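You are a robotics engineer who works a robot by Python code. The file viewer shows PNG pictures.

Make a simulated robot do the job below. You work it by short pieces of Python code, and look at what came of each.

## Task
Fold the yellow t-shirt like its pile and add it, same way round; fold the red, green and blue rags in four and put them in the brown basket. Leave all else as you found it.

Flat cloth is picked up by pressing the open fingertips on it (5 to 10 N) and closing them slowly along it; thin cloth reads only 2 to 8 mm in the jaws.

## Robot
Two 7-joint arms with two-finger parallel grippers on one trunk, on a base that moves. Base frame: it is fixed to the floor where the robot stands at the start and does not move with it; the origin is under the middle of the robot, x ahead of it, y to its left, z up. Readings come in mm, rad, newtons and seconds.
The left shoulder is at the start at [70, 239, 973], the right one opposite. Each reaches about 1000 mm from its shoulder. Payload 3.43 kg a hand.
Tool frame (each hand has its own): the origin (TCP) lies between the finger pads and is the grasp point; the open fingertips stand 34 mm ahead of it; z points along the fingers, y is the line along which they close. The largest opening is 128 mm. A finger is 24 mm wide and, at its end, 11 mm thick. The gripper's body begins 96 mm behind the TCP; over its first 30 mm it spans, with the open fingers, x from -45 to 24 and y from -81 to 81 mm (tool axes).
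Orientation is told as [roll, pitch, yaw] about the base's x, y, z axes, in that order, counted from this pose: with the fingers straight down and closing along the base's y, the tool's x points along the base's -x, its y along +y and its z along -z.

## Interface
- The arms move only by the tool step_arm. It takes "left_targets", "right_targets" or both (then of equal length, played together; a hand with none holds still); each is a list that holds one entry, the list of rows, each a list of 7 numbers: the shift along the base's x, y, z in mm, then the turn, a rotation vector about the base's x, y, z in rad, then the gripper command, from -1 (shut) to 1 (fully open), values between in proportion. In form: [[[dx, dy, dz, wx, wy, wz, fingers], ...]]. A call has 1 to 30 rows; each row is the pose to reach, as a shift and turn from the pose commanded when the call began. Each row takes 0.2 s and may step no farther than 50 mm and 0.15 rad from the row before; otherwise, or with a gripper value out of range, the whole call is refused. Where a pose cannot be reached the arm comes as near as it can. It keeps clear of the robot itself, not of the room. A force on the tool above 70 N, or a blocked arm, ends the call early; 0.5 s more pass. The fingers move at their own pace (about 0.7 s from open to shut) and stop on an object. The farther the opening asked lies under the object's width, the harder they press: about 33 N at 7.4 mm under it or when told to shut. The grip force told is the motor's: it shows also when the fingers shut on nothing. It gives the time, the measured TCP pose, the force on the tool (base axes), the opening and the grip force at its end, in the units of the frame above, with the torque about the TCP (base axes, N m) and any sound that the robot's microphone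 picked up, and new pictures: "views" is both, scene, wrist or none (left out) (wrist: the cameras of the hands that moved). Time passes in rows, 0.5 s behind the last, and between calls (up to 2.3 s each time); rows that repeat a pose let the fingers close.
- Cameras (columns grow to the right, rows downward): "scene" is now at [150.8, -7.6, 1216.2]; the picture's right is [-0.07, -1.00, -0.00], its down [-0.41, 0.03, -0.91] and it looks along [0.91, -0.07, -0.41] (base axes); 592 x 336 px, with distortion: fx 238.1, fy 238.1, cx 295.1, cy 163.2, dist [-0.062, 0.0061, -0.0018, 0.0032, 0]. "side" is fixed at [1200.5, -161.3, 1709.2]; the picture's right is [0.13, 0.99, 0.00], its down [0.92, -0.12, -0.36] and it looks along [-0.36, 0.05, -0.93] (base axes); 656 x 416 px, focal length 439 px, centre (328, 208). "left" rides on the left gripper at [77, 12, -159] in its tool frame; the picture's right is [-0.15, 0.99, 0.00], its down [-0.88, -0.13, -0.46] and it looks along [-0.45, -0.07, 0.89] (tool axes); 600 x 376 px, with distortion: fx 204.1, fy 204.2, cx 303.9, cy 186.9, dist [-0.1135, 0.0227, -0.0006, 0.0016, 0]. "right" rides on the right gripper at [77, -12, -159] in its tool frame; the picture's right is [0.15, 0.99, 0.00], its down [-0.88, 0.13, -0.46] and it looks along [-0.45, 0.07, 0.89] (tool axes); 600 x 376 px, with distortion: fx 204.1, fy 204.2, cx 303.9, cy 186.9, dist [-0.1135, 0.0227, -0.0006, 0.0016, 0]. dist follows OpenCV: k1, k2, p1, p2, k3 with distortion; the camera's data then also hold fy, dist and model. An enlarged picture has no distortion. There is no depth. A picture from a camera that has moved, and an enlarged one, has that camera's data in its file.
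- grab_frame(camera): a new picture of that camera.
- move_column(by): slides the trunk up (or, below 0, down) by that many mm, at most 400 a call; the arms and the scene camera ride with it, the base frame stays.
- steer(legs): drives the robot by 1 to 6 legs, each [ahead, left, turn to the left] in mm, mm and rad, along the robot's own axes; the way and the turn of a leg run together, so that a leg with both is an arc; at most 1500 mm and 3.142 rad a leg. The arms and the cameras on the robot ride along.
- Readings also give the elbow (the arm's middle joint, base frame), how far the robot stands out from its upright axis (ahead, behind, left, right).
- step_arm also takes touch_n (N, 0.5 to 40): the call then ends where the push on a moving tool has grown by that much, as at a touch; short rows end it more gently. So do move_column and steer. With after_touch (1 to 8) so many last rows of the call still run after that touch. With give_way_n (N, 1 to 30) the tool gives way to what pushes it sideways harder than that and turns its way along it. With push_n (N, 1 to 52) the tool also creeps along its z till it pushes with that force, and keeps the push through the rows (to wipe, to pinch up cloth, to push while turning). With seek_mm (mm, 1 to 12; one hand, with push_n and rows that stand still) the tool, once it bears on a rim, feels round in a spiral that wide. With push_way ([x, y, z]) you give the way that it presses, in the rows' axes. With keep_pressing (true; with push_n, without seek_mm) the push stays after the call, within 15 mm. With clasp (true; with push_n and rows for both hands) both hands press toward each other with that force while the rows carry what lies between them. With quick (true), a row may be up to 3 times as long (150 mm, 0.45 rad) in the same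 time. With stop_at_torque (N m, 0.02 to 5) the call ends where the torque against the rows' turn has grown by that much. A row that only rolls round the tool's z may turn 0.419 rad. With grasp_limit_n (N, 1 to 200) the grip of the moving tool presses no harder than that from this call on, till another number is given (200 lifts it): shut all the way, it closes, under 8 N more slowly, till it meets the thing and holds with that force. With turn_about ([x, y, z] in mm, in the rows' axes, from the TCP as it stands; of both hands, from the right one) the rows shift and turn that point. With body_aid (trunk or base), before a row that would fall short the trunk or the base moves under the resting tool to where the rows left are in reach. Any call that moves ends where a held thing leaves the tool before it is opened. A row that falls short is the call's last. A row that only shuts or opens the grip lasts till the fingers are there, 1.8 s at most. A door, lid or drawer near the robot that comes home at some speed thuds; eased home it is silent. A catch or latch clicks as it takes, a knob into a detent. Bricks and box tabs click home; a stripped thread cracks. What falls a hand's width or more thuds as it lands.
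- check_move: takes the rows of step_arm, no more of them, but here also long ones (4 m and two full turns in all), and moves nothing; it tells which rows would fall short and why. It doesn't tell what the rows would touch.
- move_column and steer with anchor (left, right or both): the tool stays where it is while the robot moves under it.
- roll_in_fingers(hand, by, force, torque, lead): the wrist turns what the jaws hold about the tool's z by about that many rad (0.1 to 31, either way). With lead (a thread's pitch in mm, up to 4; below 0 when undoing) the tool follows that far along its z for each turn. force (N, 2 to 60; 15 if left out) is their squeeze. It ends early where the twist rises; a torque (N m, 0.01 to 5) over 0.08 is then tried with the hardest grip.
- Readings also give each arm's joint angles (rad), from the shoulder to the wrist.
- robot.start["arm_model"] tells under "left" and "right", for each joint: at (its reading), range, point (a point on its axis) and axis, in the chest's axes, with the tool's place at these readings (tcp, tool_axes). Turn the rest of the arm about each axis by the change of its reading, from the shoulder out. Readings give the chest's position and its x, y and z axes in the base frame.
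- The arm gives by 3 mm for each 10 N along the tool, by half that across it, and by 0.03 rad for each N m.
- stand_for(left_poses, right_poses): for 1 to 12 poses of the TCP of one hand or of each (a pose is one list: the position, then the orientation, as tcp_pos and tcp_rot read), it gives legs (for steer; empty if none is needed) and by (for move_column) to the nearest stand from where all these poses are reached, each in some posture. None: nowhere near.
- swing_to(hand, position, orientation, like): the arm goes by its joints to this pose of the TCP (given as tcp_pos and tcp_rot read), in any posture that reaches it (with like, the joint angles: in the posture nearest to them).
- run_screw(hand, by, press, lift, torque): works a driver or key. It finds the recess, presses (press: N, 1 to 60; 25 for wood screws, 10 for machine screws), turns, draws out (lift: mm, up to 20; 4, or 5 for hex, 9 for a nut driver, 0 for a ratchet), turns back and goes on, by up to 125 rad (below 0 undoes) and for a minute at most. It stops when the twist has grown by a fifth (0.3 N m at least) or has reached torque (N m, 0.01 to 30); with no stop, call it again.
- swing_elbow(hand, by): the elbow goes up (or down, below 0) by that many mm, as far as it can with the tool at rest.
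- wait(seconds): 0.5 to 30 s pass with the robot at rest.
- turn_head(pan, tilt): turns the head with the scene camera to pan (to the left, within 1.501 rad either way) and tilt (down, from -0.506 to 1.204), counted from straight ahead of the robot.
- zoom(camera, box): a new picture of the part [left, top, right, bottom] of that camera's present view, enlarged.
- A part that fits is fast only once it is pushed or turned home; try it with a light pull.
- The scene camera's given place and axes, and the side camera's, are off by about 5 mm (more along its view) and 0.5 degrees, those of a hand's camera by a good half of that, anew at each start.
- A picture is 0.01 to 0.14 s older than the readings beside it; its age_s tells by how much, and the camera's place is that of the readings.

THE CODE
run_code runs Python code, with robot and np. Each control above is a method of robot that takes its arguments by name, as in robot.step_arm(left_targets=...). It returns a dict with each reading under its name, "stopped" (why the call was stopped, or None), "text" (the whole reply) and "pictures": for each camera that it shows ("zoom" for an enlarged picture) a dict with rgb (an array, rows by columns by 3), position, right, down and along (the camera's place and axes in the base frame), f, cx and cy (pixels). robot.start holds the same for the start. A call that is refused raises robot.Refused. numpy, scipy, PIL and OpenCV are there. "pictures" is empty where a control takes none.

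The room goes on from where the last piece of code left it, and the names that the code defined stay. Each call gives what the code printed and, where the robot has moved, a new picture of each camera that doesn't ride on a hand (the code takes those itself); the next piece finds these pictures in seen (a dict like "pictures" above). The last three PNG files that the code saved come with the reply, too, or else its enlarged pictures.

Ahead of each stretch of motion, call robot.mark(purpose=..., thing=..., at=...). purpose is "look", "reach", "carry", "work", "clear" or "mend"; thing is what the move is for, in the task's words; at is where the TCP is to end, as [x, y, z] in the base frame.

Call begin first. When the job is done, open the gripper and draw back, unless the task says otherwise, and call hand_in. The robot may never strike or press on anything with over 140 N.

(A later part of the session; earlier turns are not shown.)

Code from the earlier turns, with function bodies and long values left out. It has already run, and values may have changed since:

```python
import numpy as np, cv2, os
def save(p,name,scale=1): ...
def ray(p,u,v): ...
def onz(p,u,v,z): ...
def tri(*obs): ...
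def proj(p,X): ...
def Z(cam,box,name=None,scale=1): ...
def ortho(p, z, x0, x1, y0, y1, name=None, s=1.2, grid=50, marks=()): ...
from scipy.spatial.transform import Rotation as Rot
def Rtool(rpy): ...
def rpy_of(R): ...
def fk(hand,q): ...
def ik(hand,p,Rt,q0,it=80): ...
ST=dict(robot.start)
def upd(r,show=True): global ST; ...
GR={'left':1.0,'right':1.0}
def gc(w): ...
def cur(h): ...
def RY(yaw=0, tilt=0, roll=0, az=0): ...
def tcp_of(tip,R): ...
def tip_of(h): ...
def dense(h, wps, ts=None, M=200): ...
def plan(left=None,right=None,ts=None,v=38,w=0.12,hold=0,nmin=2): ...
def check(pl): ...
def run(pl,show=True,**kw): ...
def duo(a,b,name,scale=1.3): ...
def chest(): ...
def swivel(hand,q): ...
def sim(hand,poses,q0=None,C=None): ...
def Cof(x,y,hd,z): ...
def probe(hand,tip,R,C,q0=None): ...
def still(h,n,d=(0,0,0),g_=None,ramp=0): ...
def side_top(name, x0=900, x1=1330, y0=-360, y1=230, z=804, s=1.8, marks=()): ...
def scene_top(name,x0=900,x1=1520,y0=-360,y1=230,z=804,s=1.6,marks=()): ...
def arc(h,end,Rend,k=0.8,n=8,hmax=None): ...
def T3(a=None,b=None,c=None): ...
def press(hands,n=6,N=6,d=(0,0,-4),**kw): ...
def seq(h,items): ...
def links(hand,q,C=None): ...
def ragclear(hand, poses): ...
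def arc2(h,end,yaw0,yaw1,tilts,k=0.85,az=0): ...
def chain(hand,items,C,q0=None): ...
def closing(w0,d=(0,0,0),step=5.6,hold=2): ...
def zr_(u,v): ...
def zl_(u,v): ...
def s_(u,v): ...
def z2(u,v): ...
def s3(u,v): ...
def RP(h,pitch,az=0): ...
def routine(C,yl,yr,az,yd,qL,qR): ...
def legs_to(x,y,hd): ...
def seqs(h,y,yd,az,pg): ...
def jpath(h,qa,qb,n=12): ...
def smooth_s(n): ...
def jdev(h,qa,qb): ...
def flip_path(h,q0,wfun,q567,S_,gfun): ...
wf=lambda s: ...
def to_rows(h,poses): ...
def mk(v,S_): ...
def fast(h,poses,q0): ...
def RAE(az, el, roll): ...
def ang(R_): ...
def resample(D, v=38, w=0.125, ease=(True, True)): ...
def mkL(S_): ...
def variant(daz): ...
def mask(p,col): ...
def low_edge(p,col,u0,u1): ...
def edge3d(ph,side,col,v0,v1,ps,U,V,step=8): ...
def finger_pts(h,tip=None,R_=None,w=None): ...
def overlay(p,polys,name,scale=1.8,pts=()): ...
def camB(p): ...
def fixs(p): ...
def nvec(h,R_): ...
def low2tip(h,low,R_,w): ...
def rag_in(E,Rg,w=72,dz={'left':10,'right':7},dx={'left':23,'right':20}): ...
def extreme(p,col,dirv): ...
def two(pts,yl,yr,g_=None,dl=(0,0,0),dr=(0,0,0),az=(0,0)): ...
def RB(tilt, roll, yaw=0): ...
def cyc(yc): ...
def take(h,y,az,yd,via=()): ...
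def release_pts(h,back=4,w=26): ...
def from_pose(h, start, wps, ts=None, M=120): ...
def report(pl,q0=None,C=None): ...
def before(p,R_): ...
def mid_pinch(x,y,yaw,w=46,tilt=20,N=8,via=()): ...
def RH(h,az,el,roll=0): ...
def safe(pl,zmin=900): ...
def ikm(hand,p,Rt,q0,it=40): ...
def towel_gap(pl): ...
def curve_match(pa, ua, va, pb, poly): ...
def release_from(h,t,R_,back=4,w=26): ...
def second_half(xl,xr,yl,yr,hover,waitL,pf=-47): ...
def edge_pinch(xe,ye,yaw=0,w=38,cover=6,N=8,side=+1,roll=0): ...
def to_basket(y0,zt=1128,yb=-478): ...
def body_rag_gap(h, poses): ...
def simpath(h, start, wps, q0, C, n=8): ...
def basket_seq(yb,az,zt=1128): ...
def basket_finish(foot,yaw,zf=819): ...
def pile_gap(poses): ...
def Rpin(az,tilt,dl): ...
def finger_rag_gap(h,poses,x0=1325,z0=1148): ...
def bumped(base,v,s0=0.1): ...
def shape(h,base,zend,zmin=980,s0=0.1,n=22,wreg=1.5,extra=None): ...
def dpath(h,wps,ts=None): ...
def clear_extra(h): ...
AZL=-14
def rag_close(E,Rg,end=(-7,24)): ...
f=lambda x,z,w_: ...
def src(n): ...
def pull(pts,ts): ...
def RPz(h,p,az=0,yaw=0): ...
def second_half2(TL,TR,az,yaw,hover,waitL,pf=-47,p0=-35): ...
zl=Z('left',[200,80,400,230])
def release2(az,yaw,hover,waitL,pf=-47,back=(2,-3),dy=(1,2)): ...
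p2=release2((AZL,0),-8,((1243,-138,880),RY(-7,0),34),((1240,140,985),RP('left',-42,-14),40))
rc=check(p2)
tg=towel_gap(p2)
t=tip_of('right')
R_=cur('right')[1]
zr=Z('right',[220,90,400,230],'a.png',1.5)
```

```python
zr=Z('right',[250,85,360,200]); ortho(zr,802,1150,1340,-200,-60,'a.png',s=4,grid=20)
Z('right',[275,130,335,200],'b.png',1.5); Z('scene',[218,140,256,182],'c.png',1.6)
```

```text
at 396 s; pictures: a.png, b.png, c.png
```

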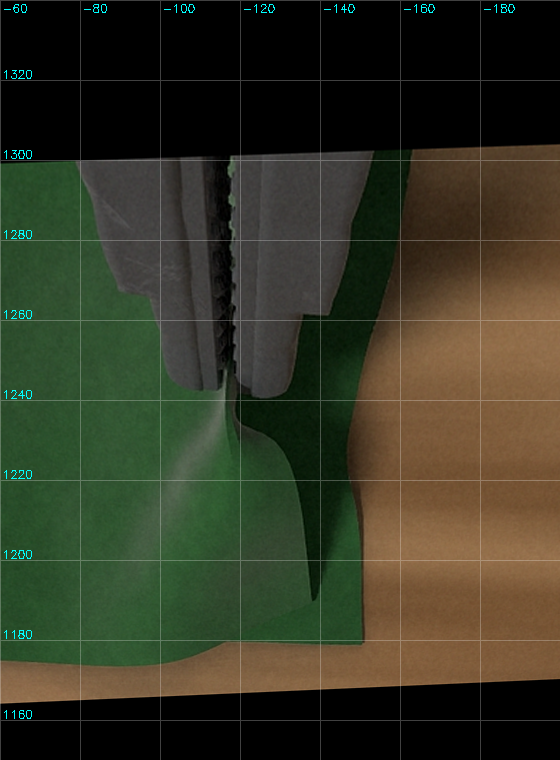

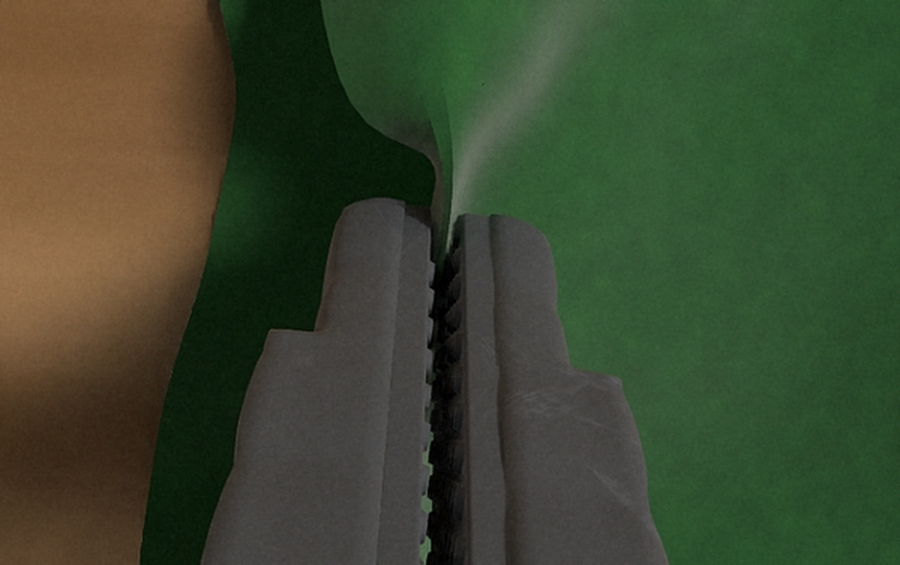

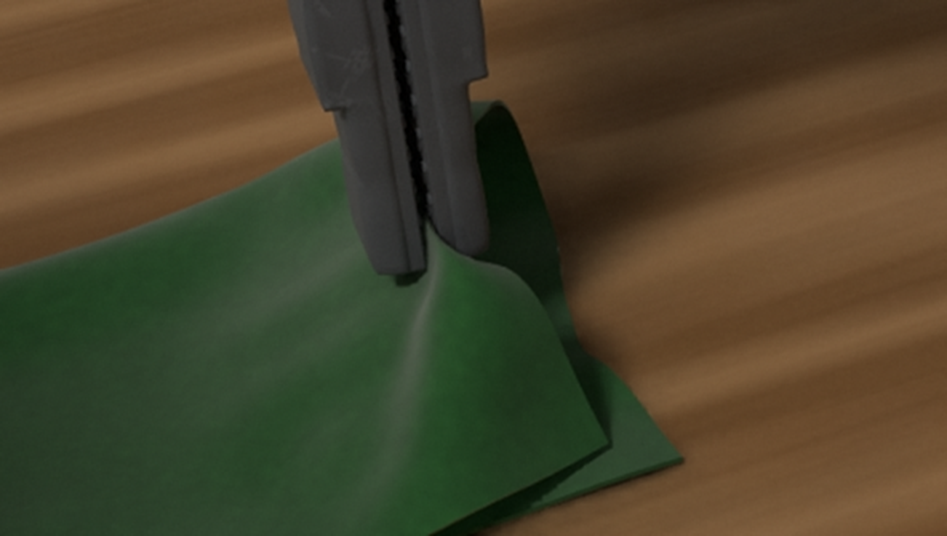

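```python
R_=Rot.from_euler('z',-6,degrees=True).as_matrix()@RY(0,0,roll=1.3); u=RY(-6,0)[:,1]
c1=np.array([1246,-111.5,807.0])   # closed tip, 10 mm further in than the pinch
it=[(c1+[0,-3,20],R_,0),(c1+[0,-1,9],R_,0),(c1+[0,0,2],R_,0),(c1,R_,0)]
for w_ in (9,18,28,37,44,44): it.append((c1-u*(w_/2-2)+[0,0,min(2,w_/10)],R_,w_))
robot.mark(purpose='mend',thing='green rag',at=tcp_of(it[-1][0],R_).round().tolist())
r=run({'right':seq('right',it)})
zr=Z('right',[240,100,380,220],'a.png',1.5); ortho(zr,802,1150,1340,-200,-60,'b.png',s=4,grid=20); Z('scene',[218,140,262,186],'c.png',1.6)
print([p.round(1) for p in finger_pts('right')])
```

```text
t 398.3 stopped: None
  left [1216.0, 148.8, 1007.0] [0.848, -0.161, -1.758] F [-2.8, -0.9, -1.9] w 40.1 g 0.1 elb [1025.0, 536.0, 1091.0] q [1.923, 0.986, -1.468, 2.248, 1.155, -1.477, -0.112]
  right [1244.0, -131.7, 842.6] [0.023, -0.002, -0.11] F [0.6, 0.4, 0.0] w 43.5 g 0.0 elb [947.0, -309.0, 1071.0] q [1.754, 0.103, -1.681, 1.044, 1.785, -1.564, 0.74]
   right joints allow a turn about the tool's z of: [2.269, -3.665] | robot x, y, heading: [551.0, 77.9, -0.3] | stands out: [780.0, 300.0, 650.0, 330.0] | chest position: [555.6, 77.2, 996.1]
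[array([[1234.6, -108. ,  809.1],
       [1235.8,  -97.1,  809.3],
       [1259.7,  -99.7,  809.4],
       [1258.5, -110.6,  809.1]]), array([[1229.8, -151.2,  808.1],
       [1228.6, -162.2,  807.8],
       [1252.5, -164.8,  807.9],
       [1253.7, -153.9,  808.1]])]
at 398 s; pictures: scene, side, a.png, b.png, c.png
```

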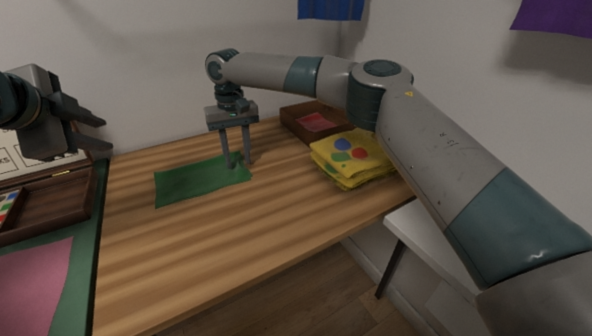

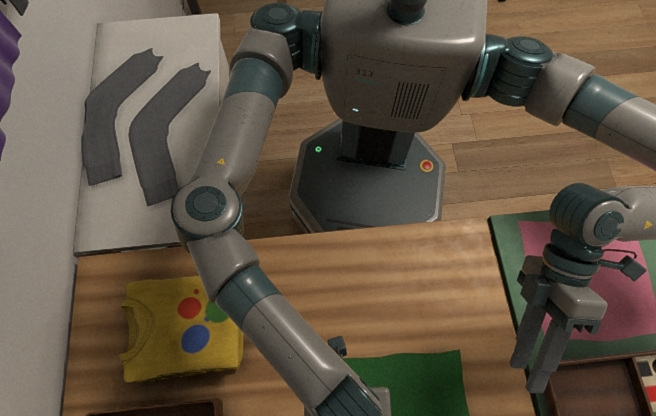

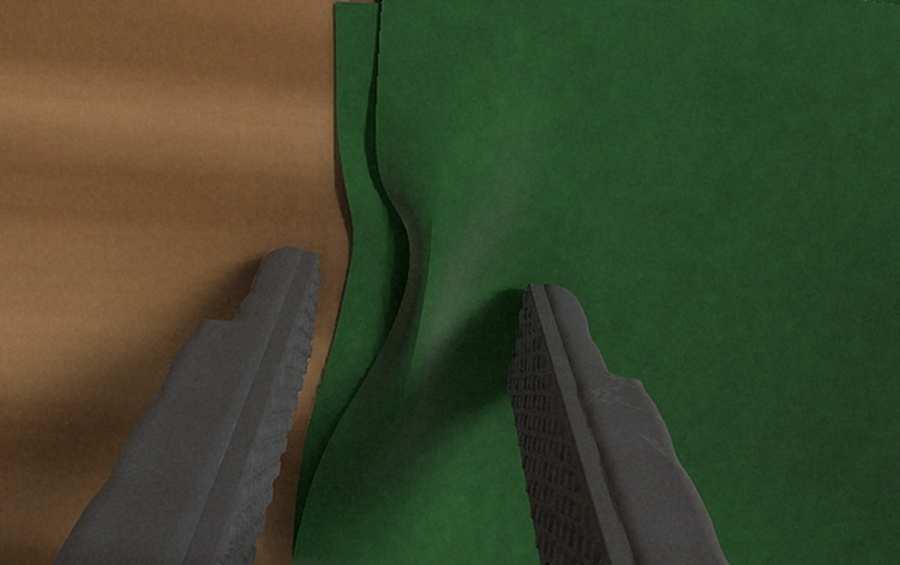

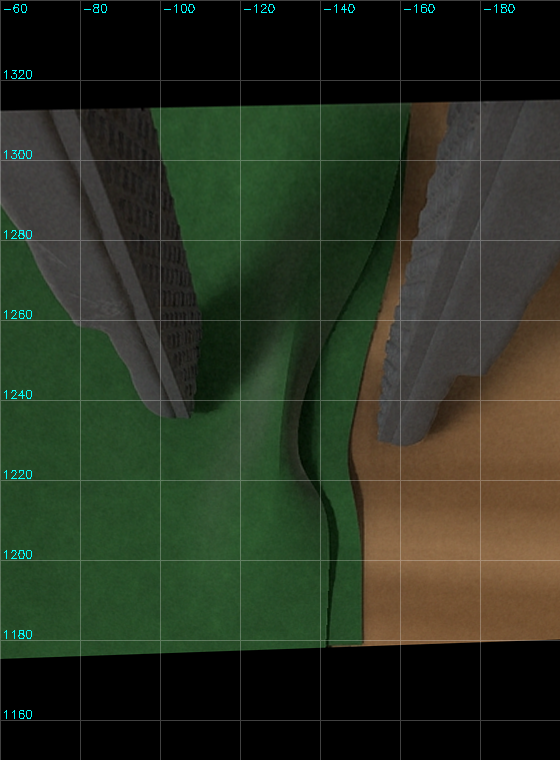

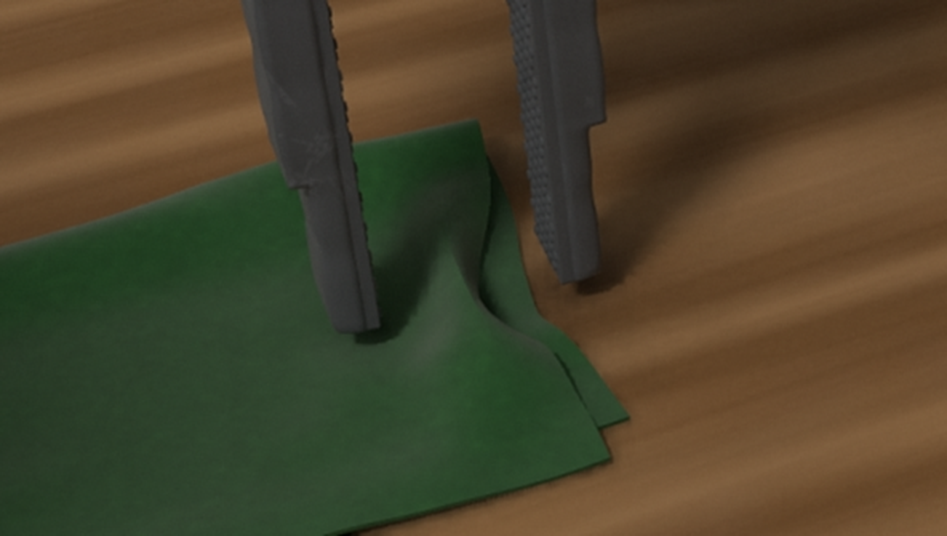

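```python
def edge_pinch2(xe,ye,yaw=0,w=44,cover=8,N=9,roll=1.3,step=4.4,v=22,zh=6):
    R_=Rot.from_euler('z',yaw,degrees=True).as_matrix()@RY(0,0,roll=roll); u=RY(yaw,0)[:,1]; c0=np.array([xe,ye,0.])+u*(cover+w/2); c0[2]=802.3+zh
    pl=plan(right=[(c0,R_,w)],v=v); run(pl,show=False)
    r=robot.step_arm(right_targets=[still('right',5,(0,0,-4),ramp=1)],push_n=N,push_way=[0,0,-1]); upd(r,False); print('pressed',tip_of('right').round(1),ST['right_contact_force'],ST['right_ft_torque'],ST['right_gripper_width'],ST['right_tcp_rot'])
    global ZP; ZP=Z('right',[240,100,380,220])
    r=upd(robot.step_arm(right_targets=[closing(w,d=u*(w/2-2),step=step,hold=3)],push_n=N,push_way=[0,0,-1])); GR['right']=-1.0
robot.mark(purpose='reach',thing='green rag',at=[1245,-100,836])
edge_pinch2(1240,-149.5,yaw=-7,w=43.5,cover=8.5,N=9,zh=5)
zr=Z('right',[240,100,380,220]); duo(ZP,zr,'a.png',1.3); Z('scene',[212,140,258,186],'c.png',1.6)
```

```text
pressed [1243.5 -119.6  802. ] [0.6, 1.1, 10.6] [-0.26, -0.01, 0.02] 43.5 [0.019, 0.003, -0.119]
t 403.0 stopped: None
  left [1215.6, 148.6, 1007.2] [0.848, -0.161, -1.758] F [-2.9, -1.1, -1.7] w 40.1 g 0.0 elb [1025.0, 536.0, 1090.0] q [1.923, 0.986, -1.468, 2.248, 1.154, -1.475, -0.113]
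  right [1245.8, -101.9, 835.9] [0.021, 0.002, -0.126] F [0.5, -1.9, 8.0] w 3.7 g 7.1 elb [955.0, -287.0, 1064.0] q [1.737, 0.049, -1.669, 1.014, 1.773, -1.566, 0.782]
   right joints allow a turn about the tool's z of: [2.269, -3.665] | robot x, y, heading: [551.0, 77.9, -0.3] | stands out: [770.0, 300.0, 650.0, 310.0] | chest position: [554.9, 77.2, 996.1]
at 403 s; pictures: scene, side, a.png, c.png
```

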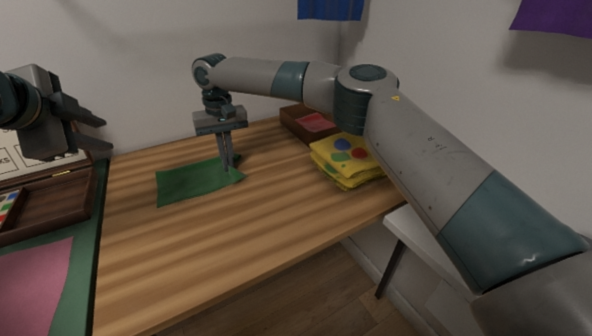

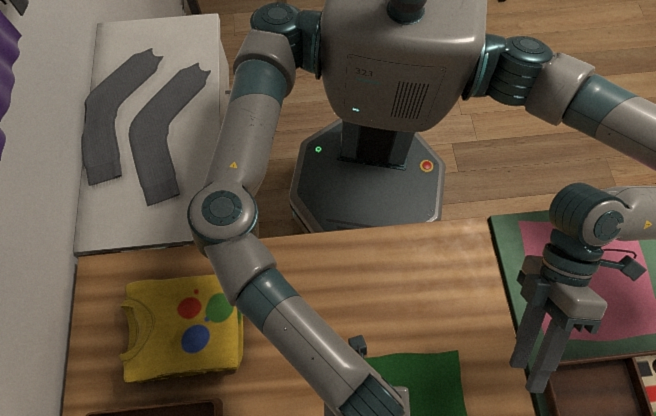

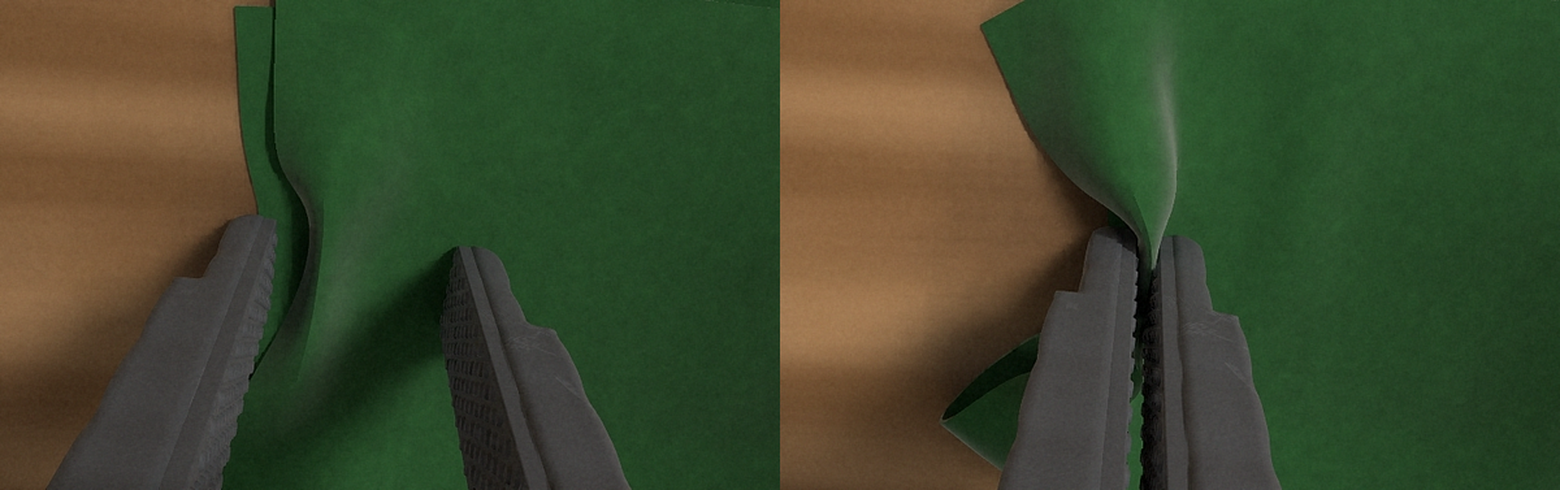

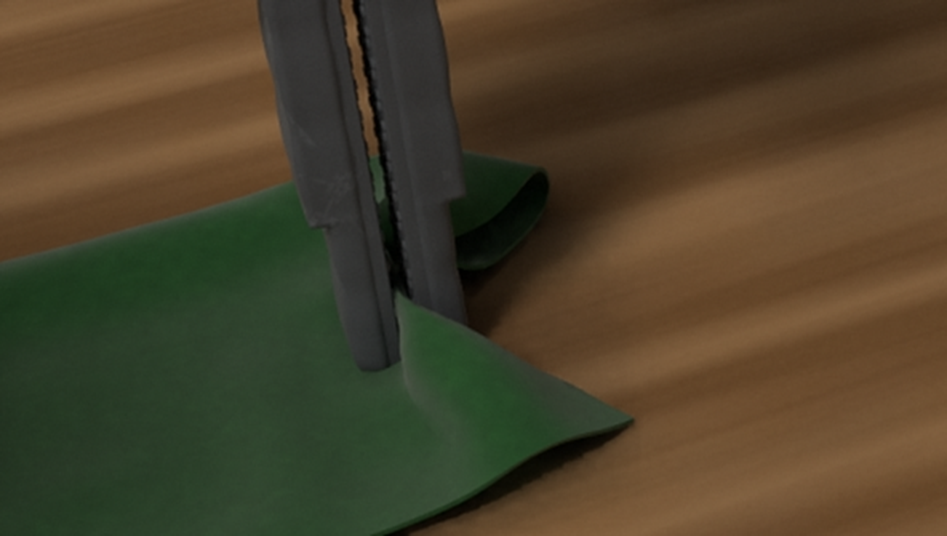

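```python
t=tip_of('right'); R_=cur('right')[1]; print(t)
robot.mark(purpose='carry',thing='green rag',at=(tcp_of(t+[0,2,45],R_)).round().tolist())
r=run(plan(right=[(t+[0,5,45],R_,None)],v=15))
zr=Z('right',[220,90,400,230],'a.png',1.5); Z('scene',[190,125,280,200],'b.png',1.5)
```

```text
[1245.82227354 -101.18316884  801.90756471]
t 404.7 stopped: None
  left [1215.9, 148.7, 1007.1] [0.848, -0.161, -1.758] F [-2.7, -1.2, -1.7] w 40.1 g 0.0 elb [1025.0, 536.0, 1091.0] q [1.923, 0.986, -1.468, 2.248, 1.155, -1.477, -0.112]
  right [1245.7, -96.5, 876.0] [0.023, 0.005, -0.124] F [0.8, 0.3, -0.4] w 3.7 g 6.8 elb [954.0, -278.0, 1084.0] q [1.78, 0.03, -1.63, 0.974, 1.791, -1.628, 0.77]
   right joints allow a turn about the tool's z of: [2.269, -3.665] | robot x, y, heading: [551.0, 77.9, -0.3] | stands out: [770.0, 300.0, 650.0, 300.0] | chest position: [555.6, 77.3, 996.1]
at 405 s; pictures: scene, side, a.png, b.png
```

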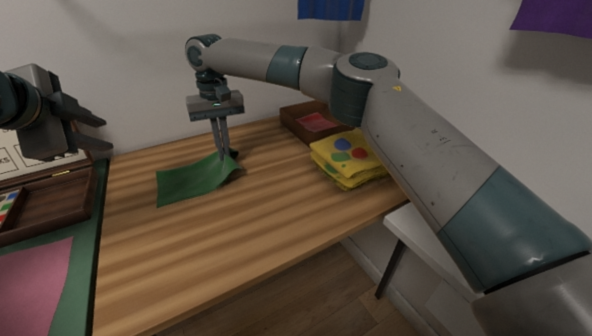

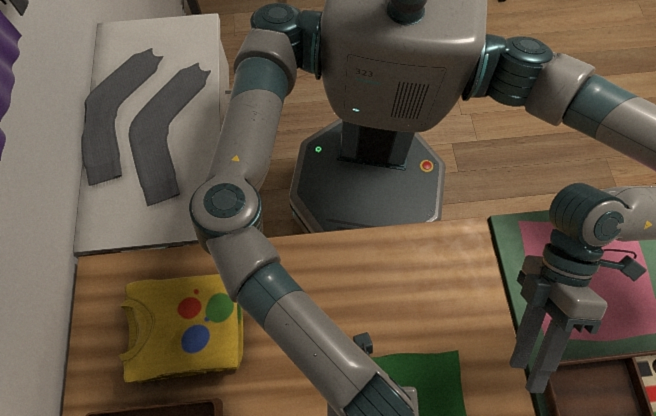

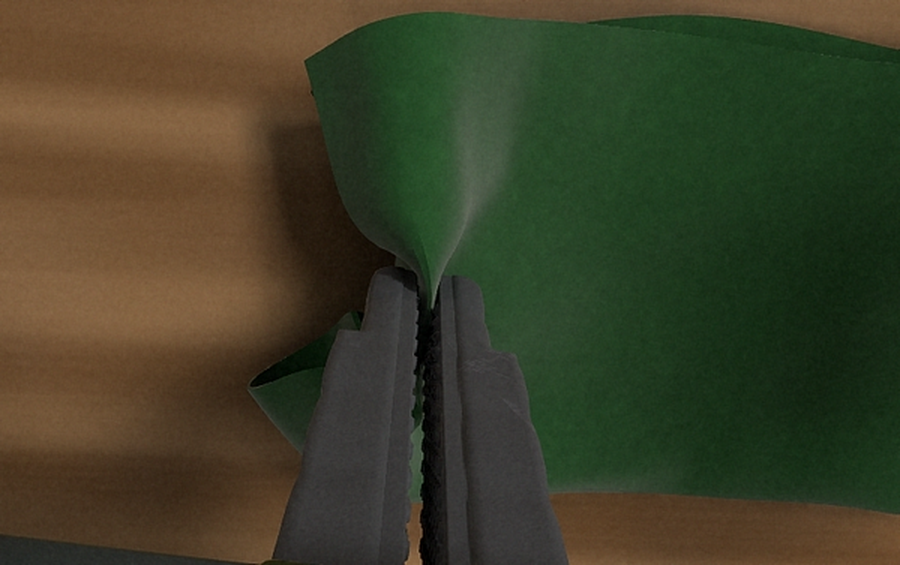

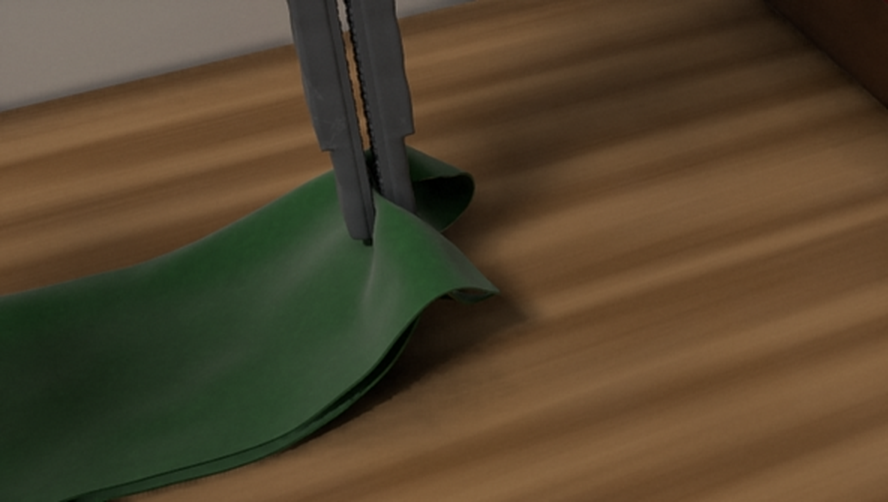

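```python
wps=[((1244,-108,905),RB(0,5,3),None),((1236,-160,990),RB(0,14,26),None),((1234,-240,1060),RB(0,23,62),None),((1240,-320,1085),RB(0,27,84),None),((1254,-435,1085),RB(0,28,89),None),((1263,-468,1050),RB(0,29,89),None)]
pl=plan(right=wps,ts=[.13,.33,.56,.73,.9,1],v=30); check(pl); report(pl); print(towel_gap(pl),pile_gap(pl['right']),body_rag_gap('right',pl['right']))
o=sim('right',pl['right']); print([tuple(int(b) for b in a[3].round()) for a in o][::2])
lay=[((1268,1002),30),((1317,947),35),((1363,894),38)]
out,q=simpath('right',((1263,-468,1050),RB(0,29,89)),[(str(x),(x,-470,z),RB(0,r_,89)) for (x,z),r_ in lay]+[('foot',(1320,-470,826),RB(0,26,89))],o[-1][0],chest())
for a in out: print(a)
```

```text
22 rows; every row is in reach
right 22 err 0 elbow z 1088 1200 y -463 -248 end [ 825. -463. 1145.] [ 1.96  0.55 -1.5   0.92  1.62 -1.49 -1.47]
42 177 25
[(956, -268, 1088), (952, -248, 1120), (939, -255, 1151), (923, -277, 1176), (905, -309, 1191), (884, -344, 1199), (862, -383, 1198), (840, -421, 1187), (829, -441, 1176), (827, -448, 1169), (826, -459, 1151)]
('1268', 0, 36, array([ 817., -483., 1117.]), array([ 1.89,  0.61, -1.51,  1.03,  1.59, -1.4 , -1.41]))
('1317', 0, 39, array([ 835., -478., 1082.]), array([ 1.79,  0.58, -1.51,  1.  ,  1.54, -1.22, -1.42]))
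('1363', 0, 68, array([ 864., -456., 1049.]), array([ 1.7 ,  0.51, -1.5 ,  0.87,  1.52, -1.08, -1.48]))
('foot', 0, 103, array([ 866., -457., 1034.]), array([ 1.66,  0.51, -1.55,  0.87,  1.55, -1.22, -1.48]))
at 405 s; pictures: scene, side
```

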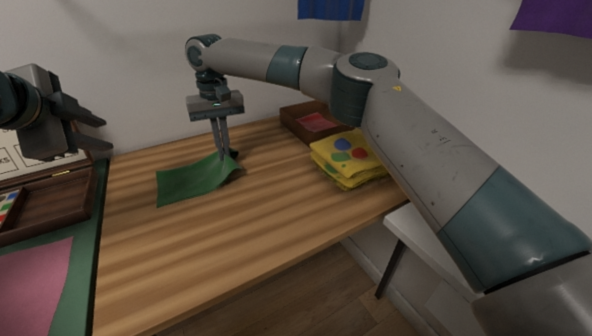

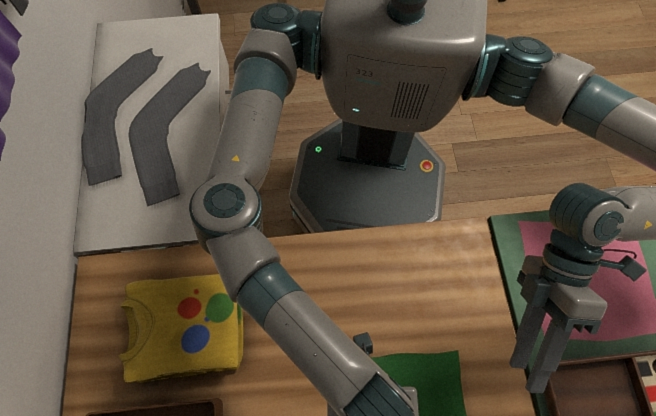

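```python
robot.mark(purpose='carry',thing='green rag',at=pl['right'][-1][0].round().tolist())
r=run(pl)
HR=robot.grab_frame(camera='right')['pictures']['right']; save(HR,'a.png',1.6); zc=fixs(Z('scene',[260,40,380,160],'b.png',1.8))
```

```text
t 410.2 stopped: None
  left [1215.7, 148.0, 1007.2] [0.848, -0.161, -1.758] F [-2.2, -0.9, -2.1] w 40.1 g 0.0 elb [1025.0, 536.0, 1091.0] q [1.922, 0.988, -1.468, 2.25, 1.154, -1.475, -0.112]
  right [1247.2, -467.3, 1079.6] [-0.499, 0.0, 1.56] F [-0.9, 0.7, 0.1] w 3.7 g 6.4 elb [823.0, -466.0, 1145.0] q [1.962, 0.555, -1.478, 0.929, 1.611, -1.506, -1.463]
   right joints allow a turn about the tool's z of: [4.363, -1.396] | robot x, y, heading: [551.0, 77.9, -0.3] | stands out: [860.0, 300.0, 650.0, 510.0] | chest position: [555.1, 76.1, 996.8]
at 411 s; pictures: scene, side, a.png, b.png
```

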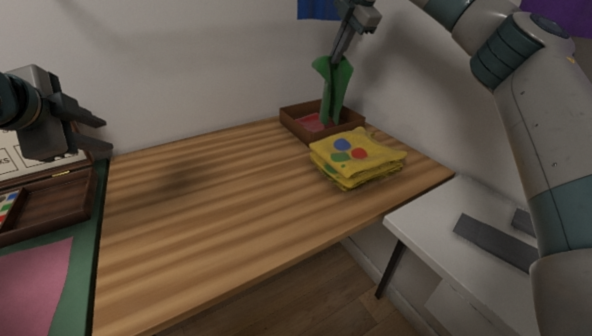

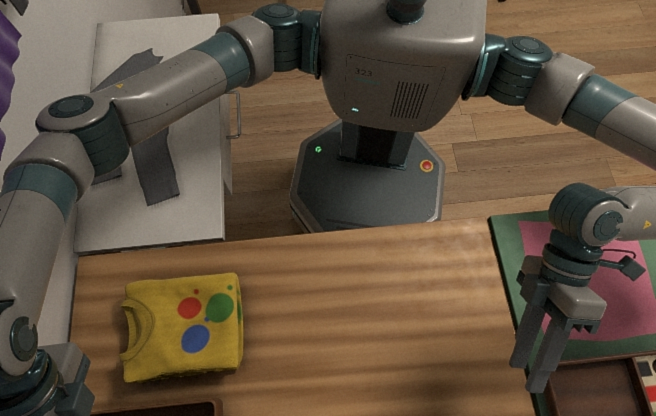

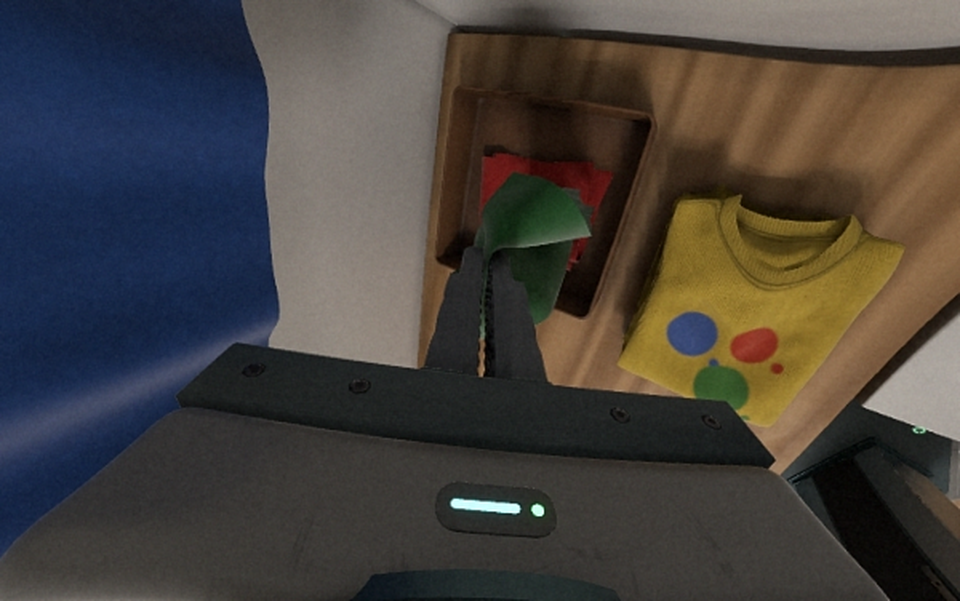

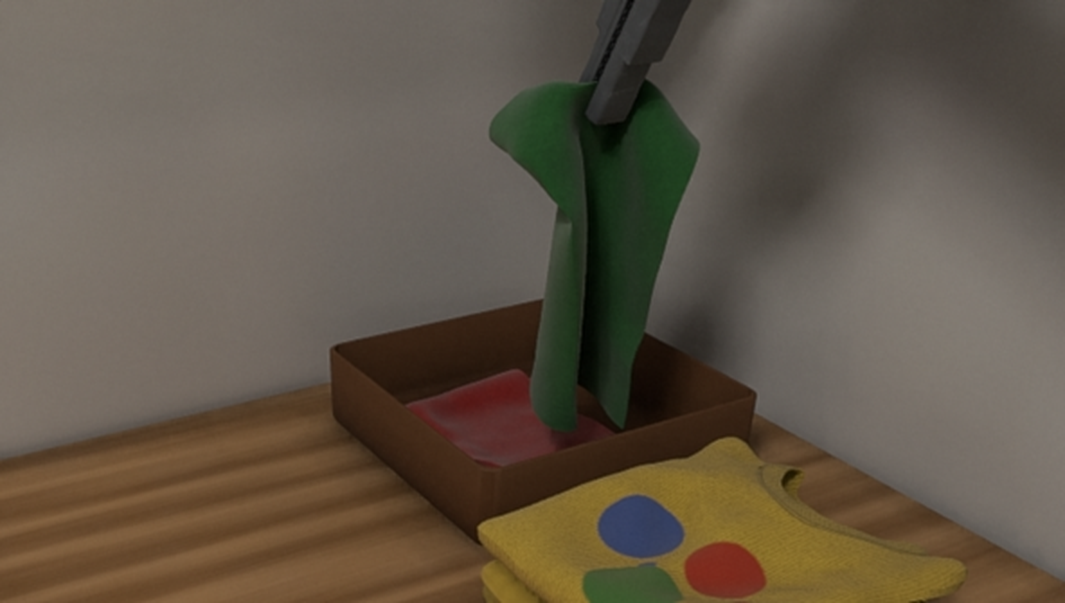

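```python
zr=Z('right',[280,90,400,215],'a.png',1.8); zc=fixs(Z('scene',[305,45,365,135],'b.png',2.2))
HL=robot.grab_frame(camera='left')['pictures']['left']; save(HL,'c.png',1.5); print(proj(HL,np.array([[1263,-468,1050],[1263,-468,860]])))
```

```text
[[354.54721197 331.81093402]
 [306.7167704  294.80351905]]
at 411 s; pictures: a.png, b.png, c.png
```

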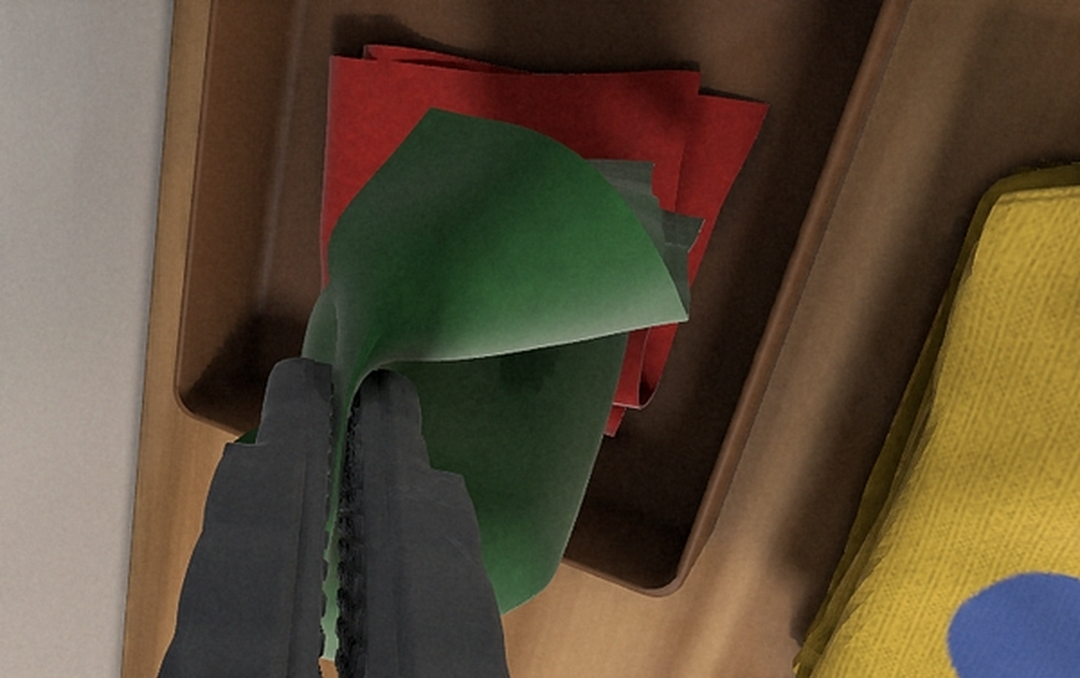

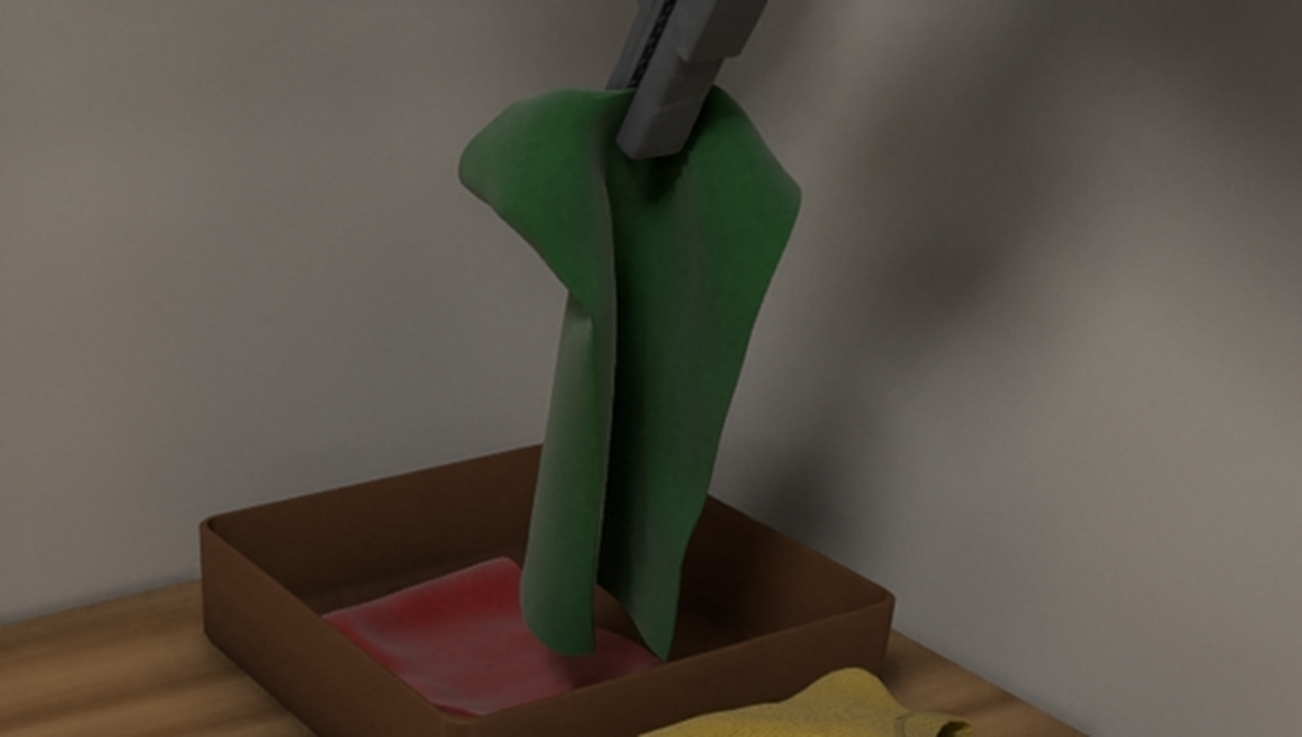

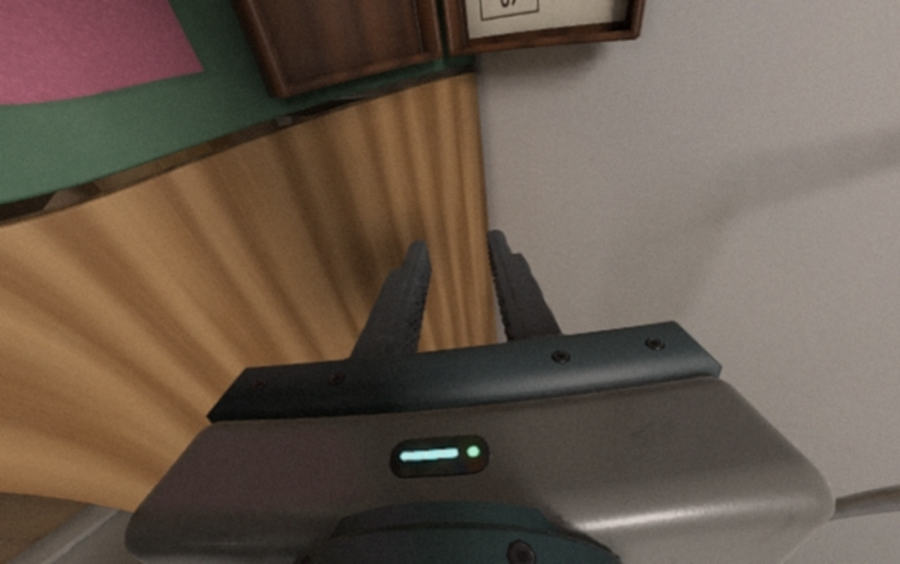

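```python
for nm,a,b in (('tail open 1',(652,162),(665,660)),('tail open 2',(703,218),(665,660)),('top corner?',(688,320),(800,190)),('432',(432,108),(800,190)),('688 vs 570',(688,320),(570,292))):
    print(nm,tri((zr,a[0]/1.8,a[1]/1.8),(zc,b[0]/2.2,b[1]/2.2)))
print(tip_of('right'))
for nm,b in (('left tail edge',(592,655)),('left tail back',(522,610)),('back',(600,585)),('right tail',(665,660))):
    print(nm,[onz(zc,b[0]/2.2,b[1]/2.2,z_).round().tolist() for z_ in (845,860,875)])
# epipolar line of the right-cam corner (688,320) in the scene zoom
o_,d_=ray(zr,688/1.8,320/1.8)
for s_ in (150,170,190,210,230,260): X=o_+d_*s_; print(s_,X.round(),(proj(zc,X)*2.2).round())
```

```text
tail open 1 (array([1262.11154537, -509.2248293 ,  825.9643756 ]), [4.4, 4.4])
tail open 2 (array([1240.53644681, -493.95788039,  838.35128348]), [1.1, 1.1])
top corner? (array([1207.64586936, -503.00997758, 1038.35976058]), [0.1, 0.1])
432 (array([1254.80219622, -534.46619428, 1028.84736629]), [11.3, 11.3])
688 vs 570 (array([1237.86373955, -466.71065536,  989.29169655]), [33.3, 33.3])
[1263.46967411 -467.47565954 1049.74590735]
left tail edge [[1249.0, -462.0, 845.0], [1227.0, -443.0, 860.0], [1204.0, -424.0, 875.0]]
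left tail back [[1300.0, -461.0, 845.0], [1275.0, -442.0, 860.0], [1250.0, -424.0, 875.0]]
back [[1302.0, -507.0, 845.0], [1278.0, -486.0, 860.0], [1253.0, -465.0, 875.0]]
right tail [[1230.0, -486.0, 845.0], [1208.0, -466.0, 860.0], [1186.0, -446.0, 875.0]]
150 [1202. -512. 1079.] [849.  68.]
170 [1204. -508. 1060.] [826. 127.]
190 [1207. -503. 1040.] [803. 185.]
210 [1210. -499. 1021.] [781. 240.]
230 [1213. -495. 1002.] [759. 293.]
260 [1217. -489.  973.] [729. 370.]
at 411 s; pictures: none, as the robot has not moved
```

```python
pl=plan(right=[((1250,-468,1020),RB(0,29,89),None),((1296,-469,965),RB(0,34,89),None),((1348,-470,910),RB(0,38,89),None)],ts=[.22,.6,1],v=13)
rc=check(pl); report(pl); tg=towel_gap(pl); print(tg,pile_gap(pl['right']),body_rag_gap('right',pl['right']))
if tg>12 and safe(pl,960) and 'every row' in rc['text']:
    robot.mark(purpose='work',thing='green rag',at=pl['right'][-1][0].round().tolist())
    r=run(pl)
    zr=Z('right',[240,60,440,215],'a.png',1.7); zc=fixs(Z('scene',[275,75,370,145],'b.png',1.8))
```

```text
16 rows; every row is in reach
right 16 err 0 elbow z 1055 1141 y -494 -466 end [ 850. -470. 1056.] [ 1.72  0.55 -1.49  0.95  1.5  -1.11 -1.43]
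27 89 45
t 414.9 stopped: None
  left [1215.8, 148.0, 1007.2] [0.848, -0.161, -1.758] F [-2.3, -0.4, -1.8] w 40.1 g 0.1 elb [1024.0, 536.0, 1090.0] q [1.923, 0.988, -1.466, 2.248, 1.155, -1.477, -0.113]
  right [1326.2, -469.3, 936.4] [-0.667, -0.002, 1.553] F [-0.2, 0.1, 0.1] w 3.7 g 6.7 elb [844.0, -476.0, 1060.0] q [1.738, 0.565, -1.525, 0.988, 1.513, -1.098, -1.408]
   right joints allow a turn about the tool's z of: [4.363, -1.571] | robot x, y, heading: [551.0, 77.9, -0.3] | stands out: [940.0, 300.0, 650.0, 510.0] | chest position: [555.3, 76.1, 995.7]
at 415 s; pictures: scene, side, a.png, b.png
```

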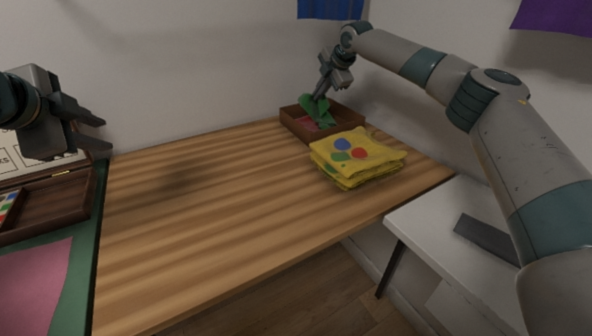

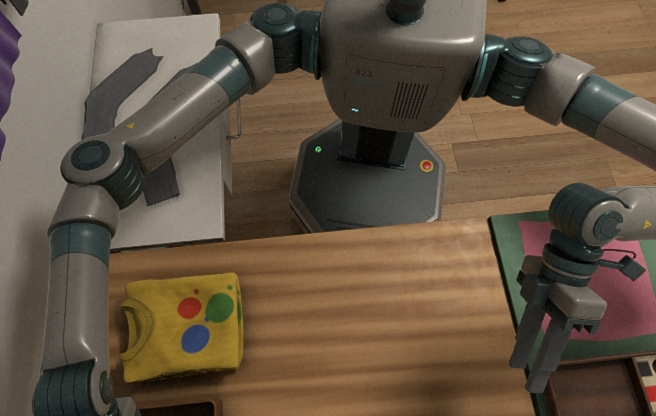

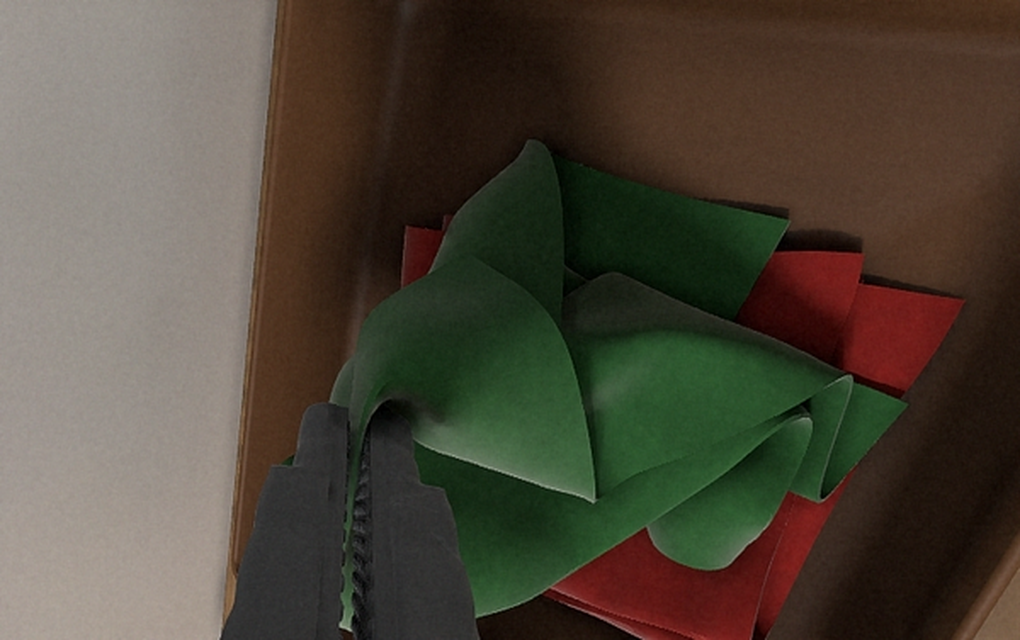

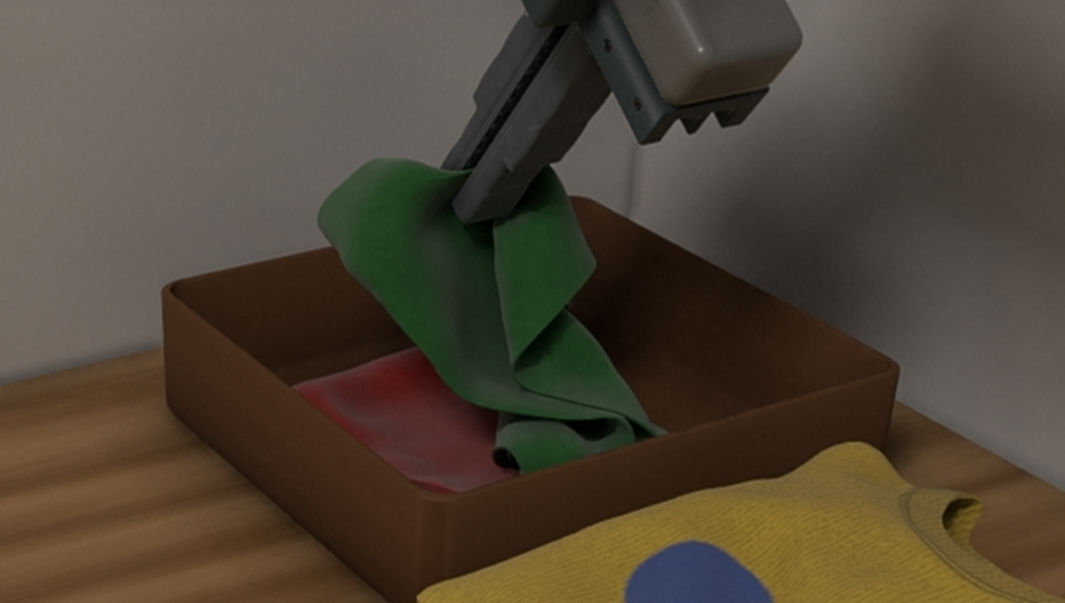

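```python
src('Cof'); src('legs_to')
wps=[((1312,-470,990),RB(0,36,89),None),((1272,-455,1090),RB(0,40,89),None),((1245,-330,1180),RB(0,50,89),None),((1235,-110,1280),RB(0,60,89),None)]
pl=plan(right=wps,ts=[.18,.4,.66,1],v=32); check(pl); report(pl); print(towel_gap(pl),pile_gap(pl['right']),body_rag_gap('right',pl['right']))
o=sim('right',pl['right']); print([tuple(int(b) for b in a[3].round()) for a in o][::2])
C=chest()
for el in (35,50,60):
    for az in (0,-25):
        print(el,az,probe('left',(1205,-135,1085),RY(az,90+el,az=az),C))
```

```text
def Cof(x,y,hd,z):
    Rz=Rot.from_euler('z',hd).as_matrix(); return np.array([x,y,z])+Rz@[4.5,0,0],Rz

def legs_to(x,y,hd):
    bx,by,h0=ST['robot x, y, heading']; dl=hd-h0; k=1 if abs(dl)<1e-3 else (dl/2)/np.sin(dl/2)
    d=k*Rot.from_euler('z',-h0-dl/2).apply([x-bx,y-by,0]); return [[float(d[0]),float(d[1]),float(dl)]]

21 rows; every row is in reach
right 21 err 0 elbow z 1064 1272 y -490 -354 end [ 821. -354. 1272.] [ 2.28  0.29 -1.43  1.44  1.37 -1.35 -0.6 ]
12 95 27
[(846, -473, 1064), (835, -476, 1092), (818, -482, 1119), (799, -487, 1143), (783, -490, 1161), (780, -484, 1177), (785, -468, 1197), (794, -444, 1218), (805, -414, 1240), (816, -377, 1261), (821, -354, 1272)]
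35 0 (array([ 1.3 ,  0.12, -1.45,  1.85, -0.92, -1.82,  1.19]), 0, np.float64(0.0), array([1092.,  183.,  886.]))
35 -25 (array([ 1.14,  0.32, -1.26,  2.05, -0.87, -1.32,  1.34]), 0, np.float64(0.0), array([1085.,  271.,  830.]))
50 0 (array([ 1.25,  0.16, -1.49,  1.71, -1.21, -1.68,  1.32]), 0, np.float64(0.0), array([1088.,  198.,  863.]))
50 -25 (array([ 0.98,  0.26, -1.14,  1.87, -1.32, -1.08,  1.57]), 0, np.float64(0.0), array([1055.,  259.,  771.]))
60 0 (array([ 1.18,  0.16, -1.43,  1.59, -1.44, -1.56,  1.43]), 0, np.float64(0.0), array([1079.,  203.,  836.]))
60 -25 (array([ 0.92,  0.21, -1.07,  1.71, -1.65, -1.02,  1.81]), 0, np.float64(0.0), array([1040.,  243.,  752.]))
at 415 s; pictures: scene, side
```

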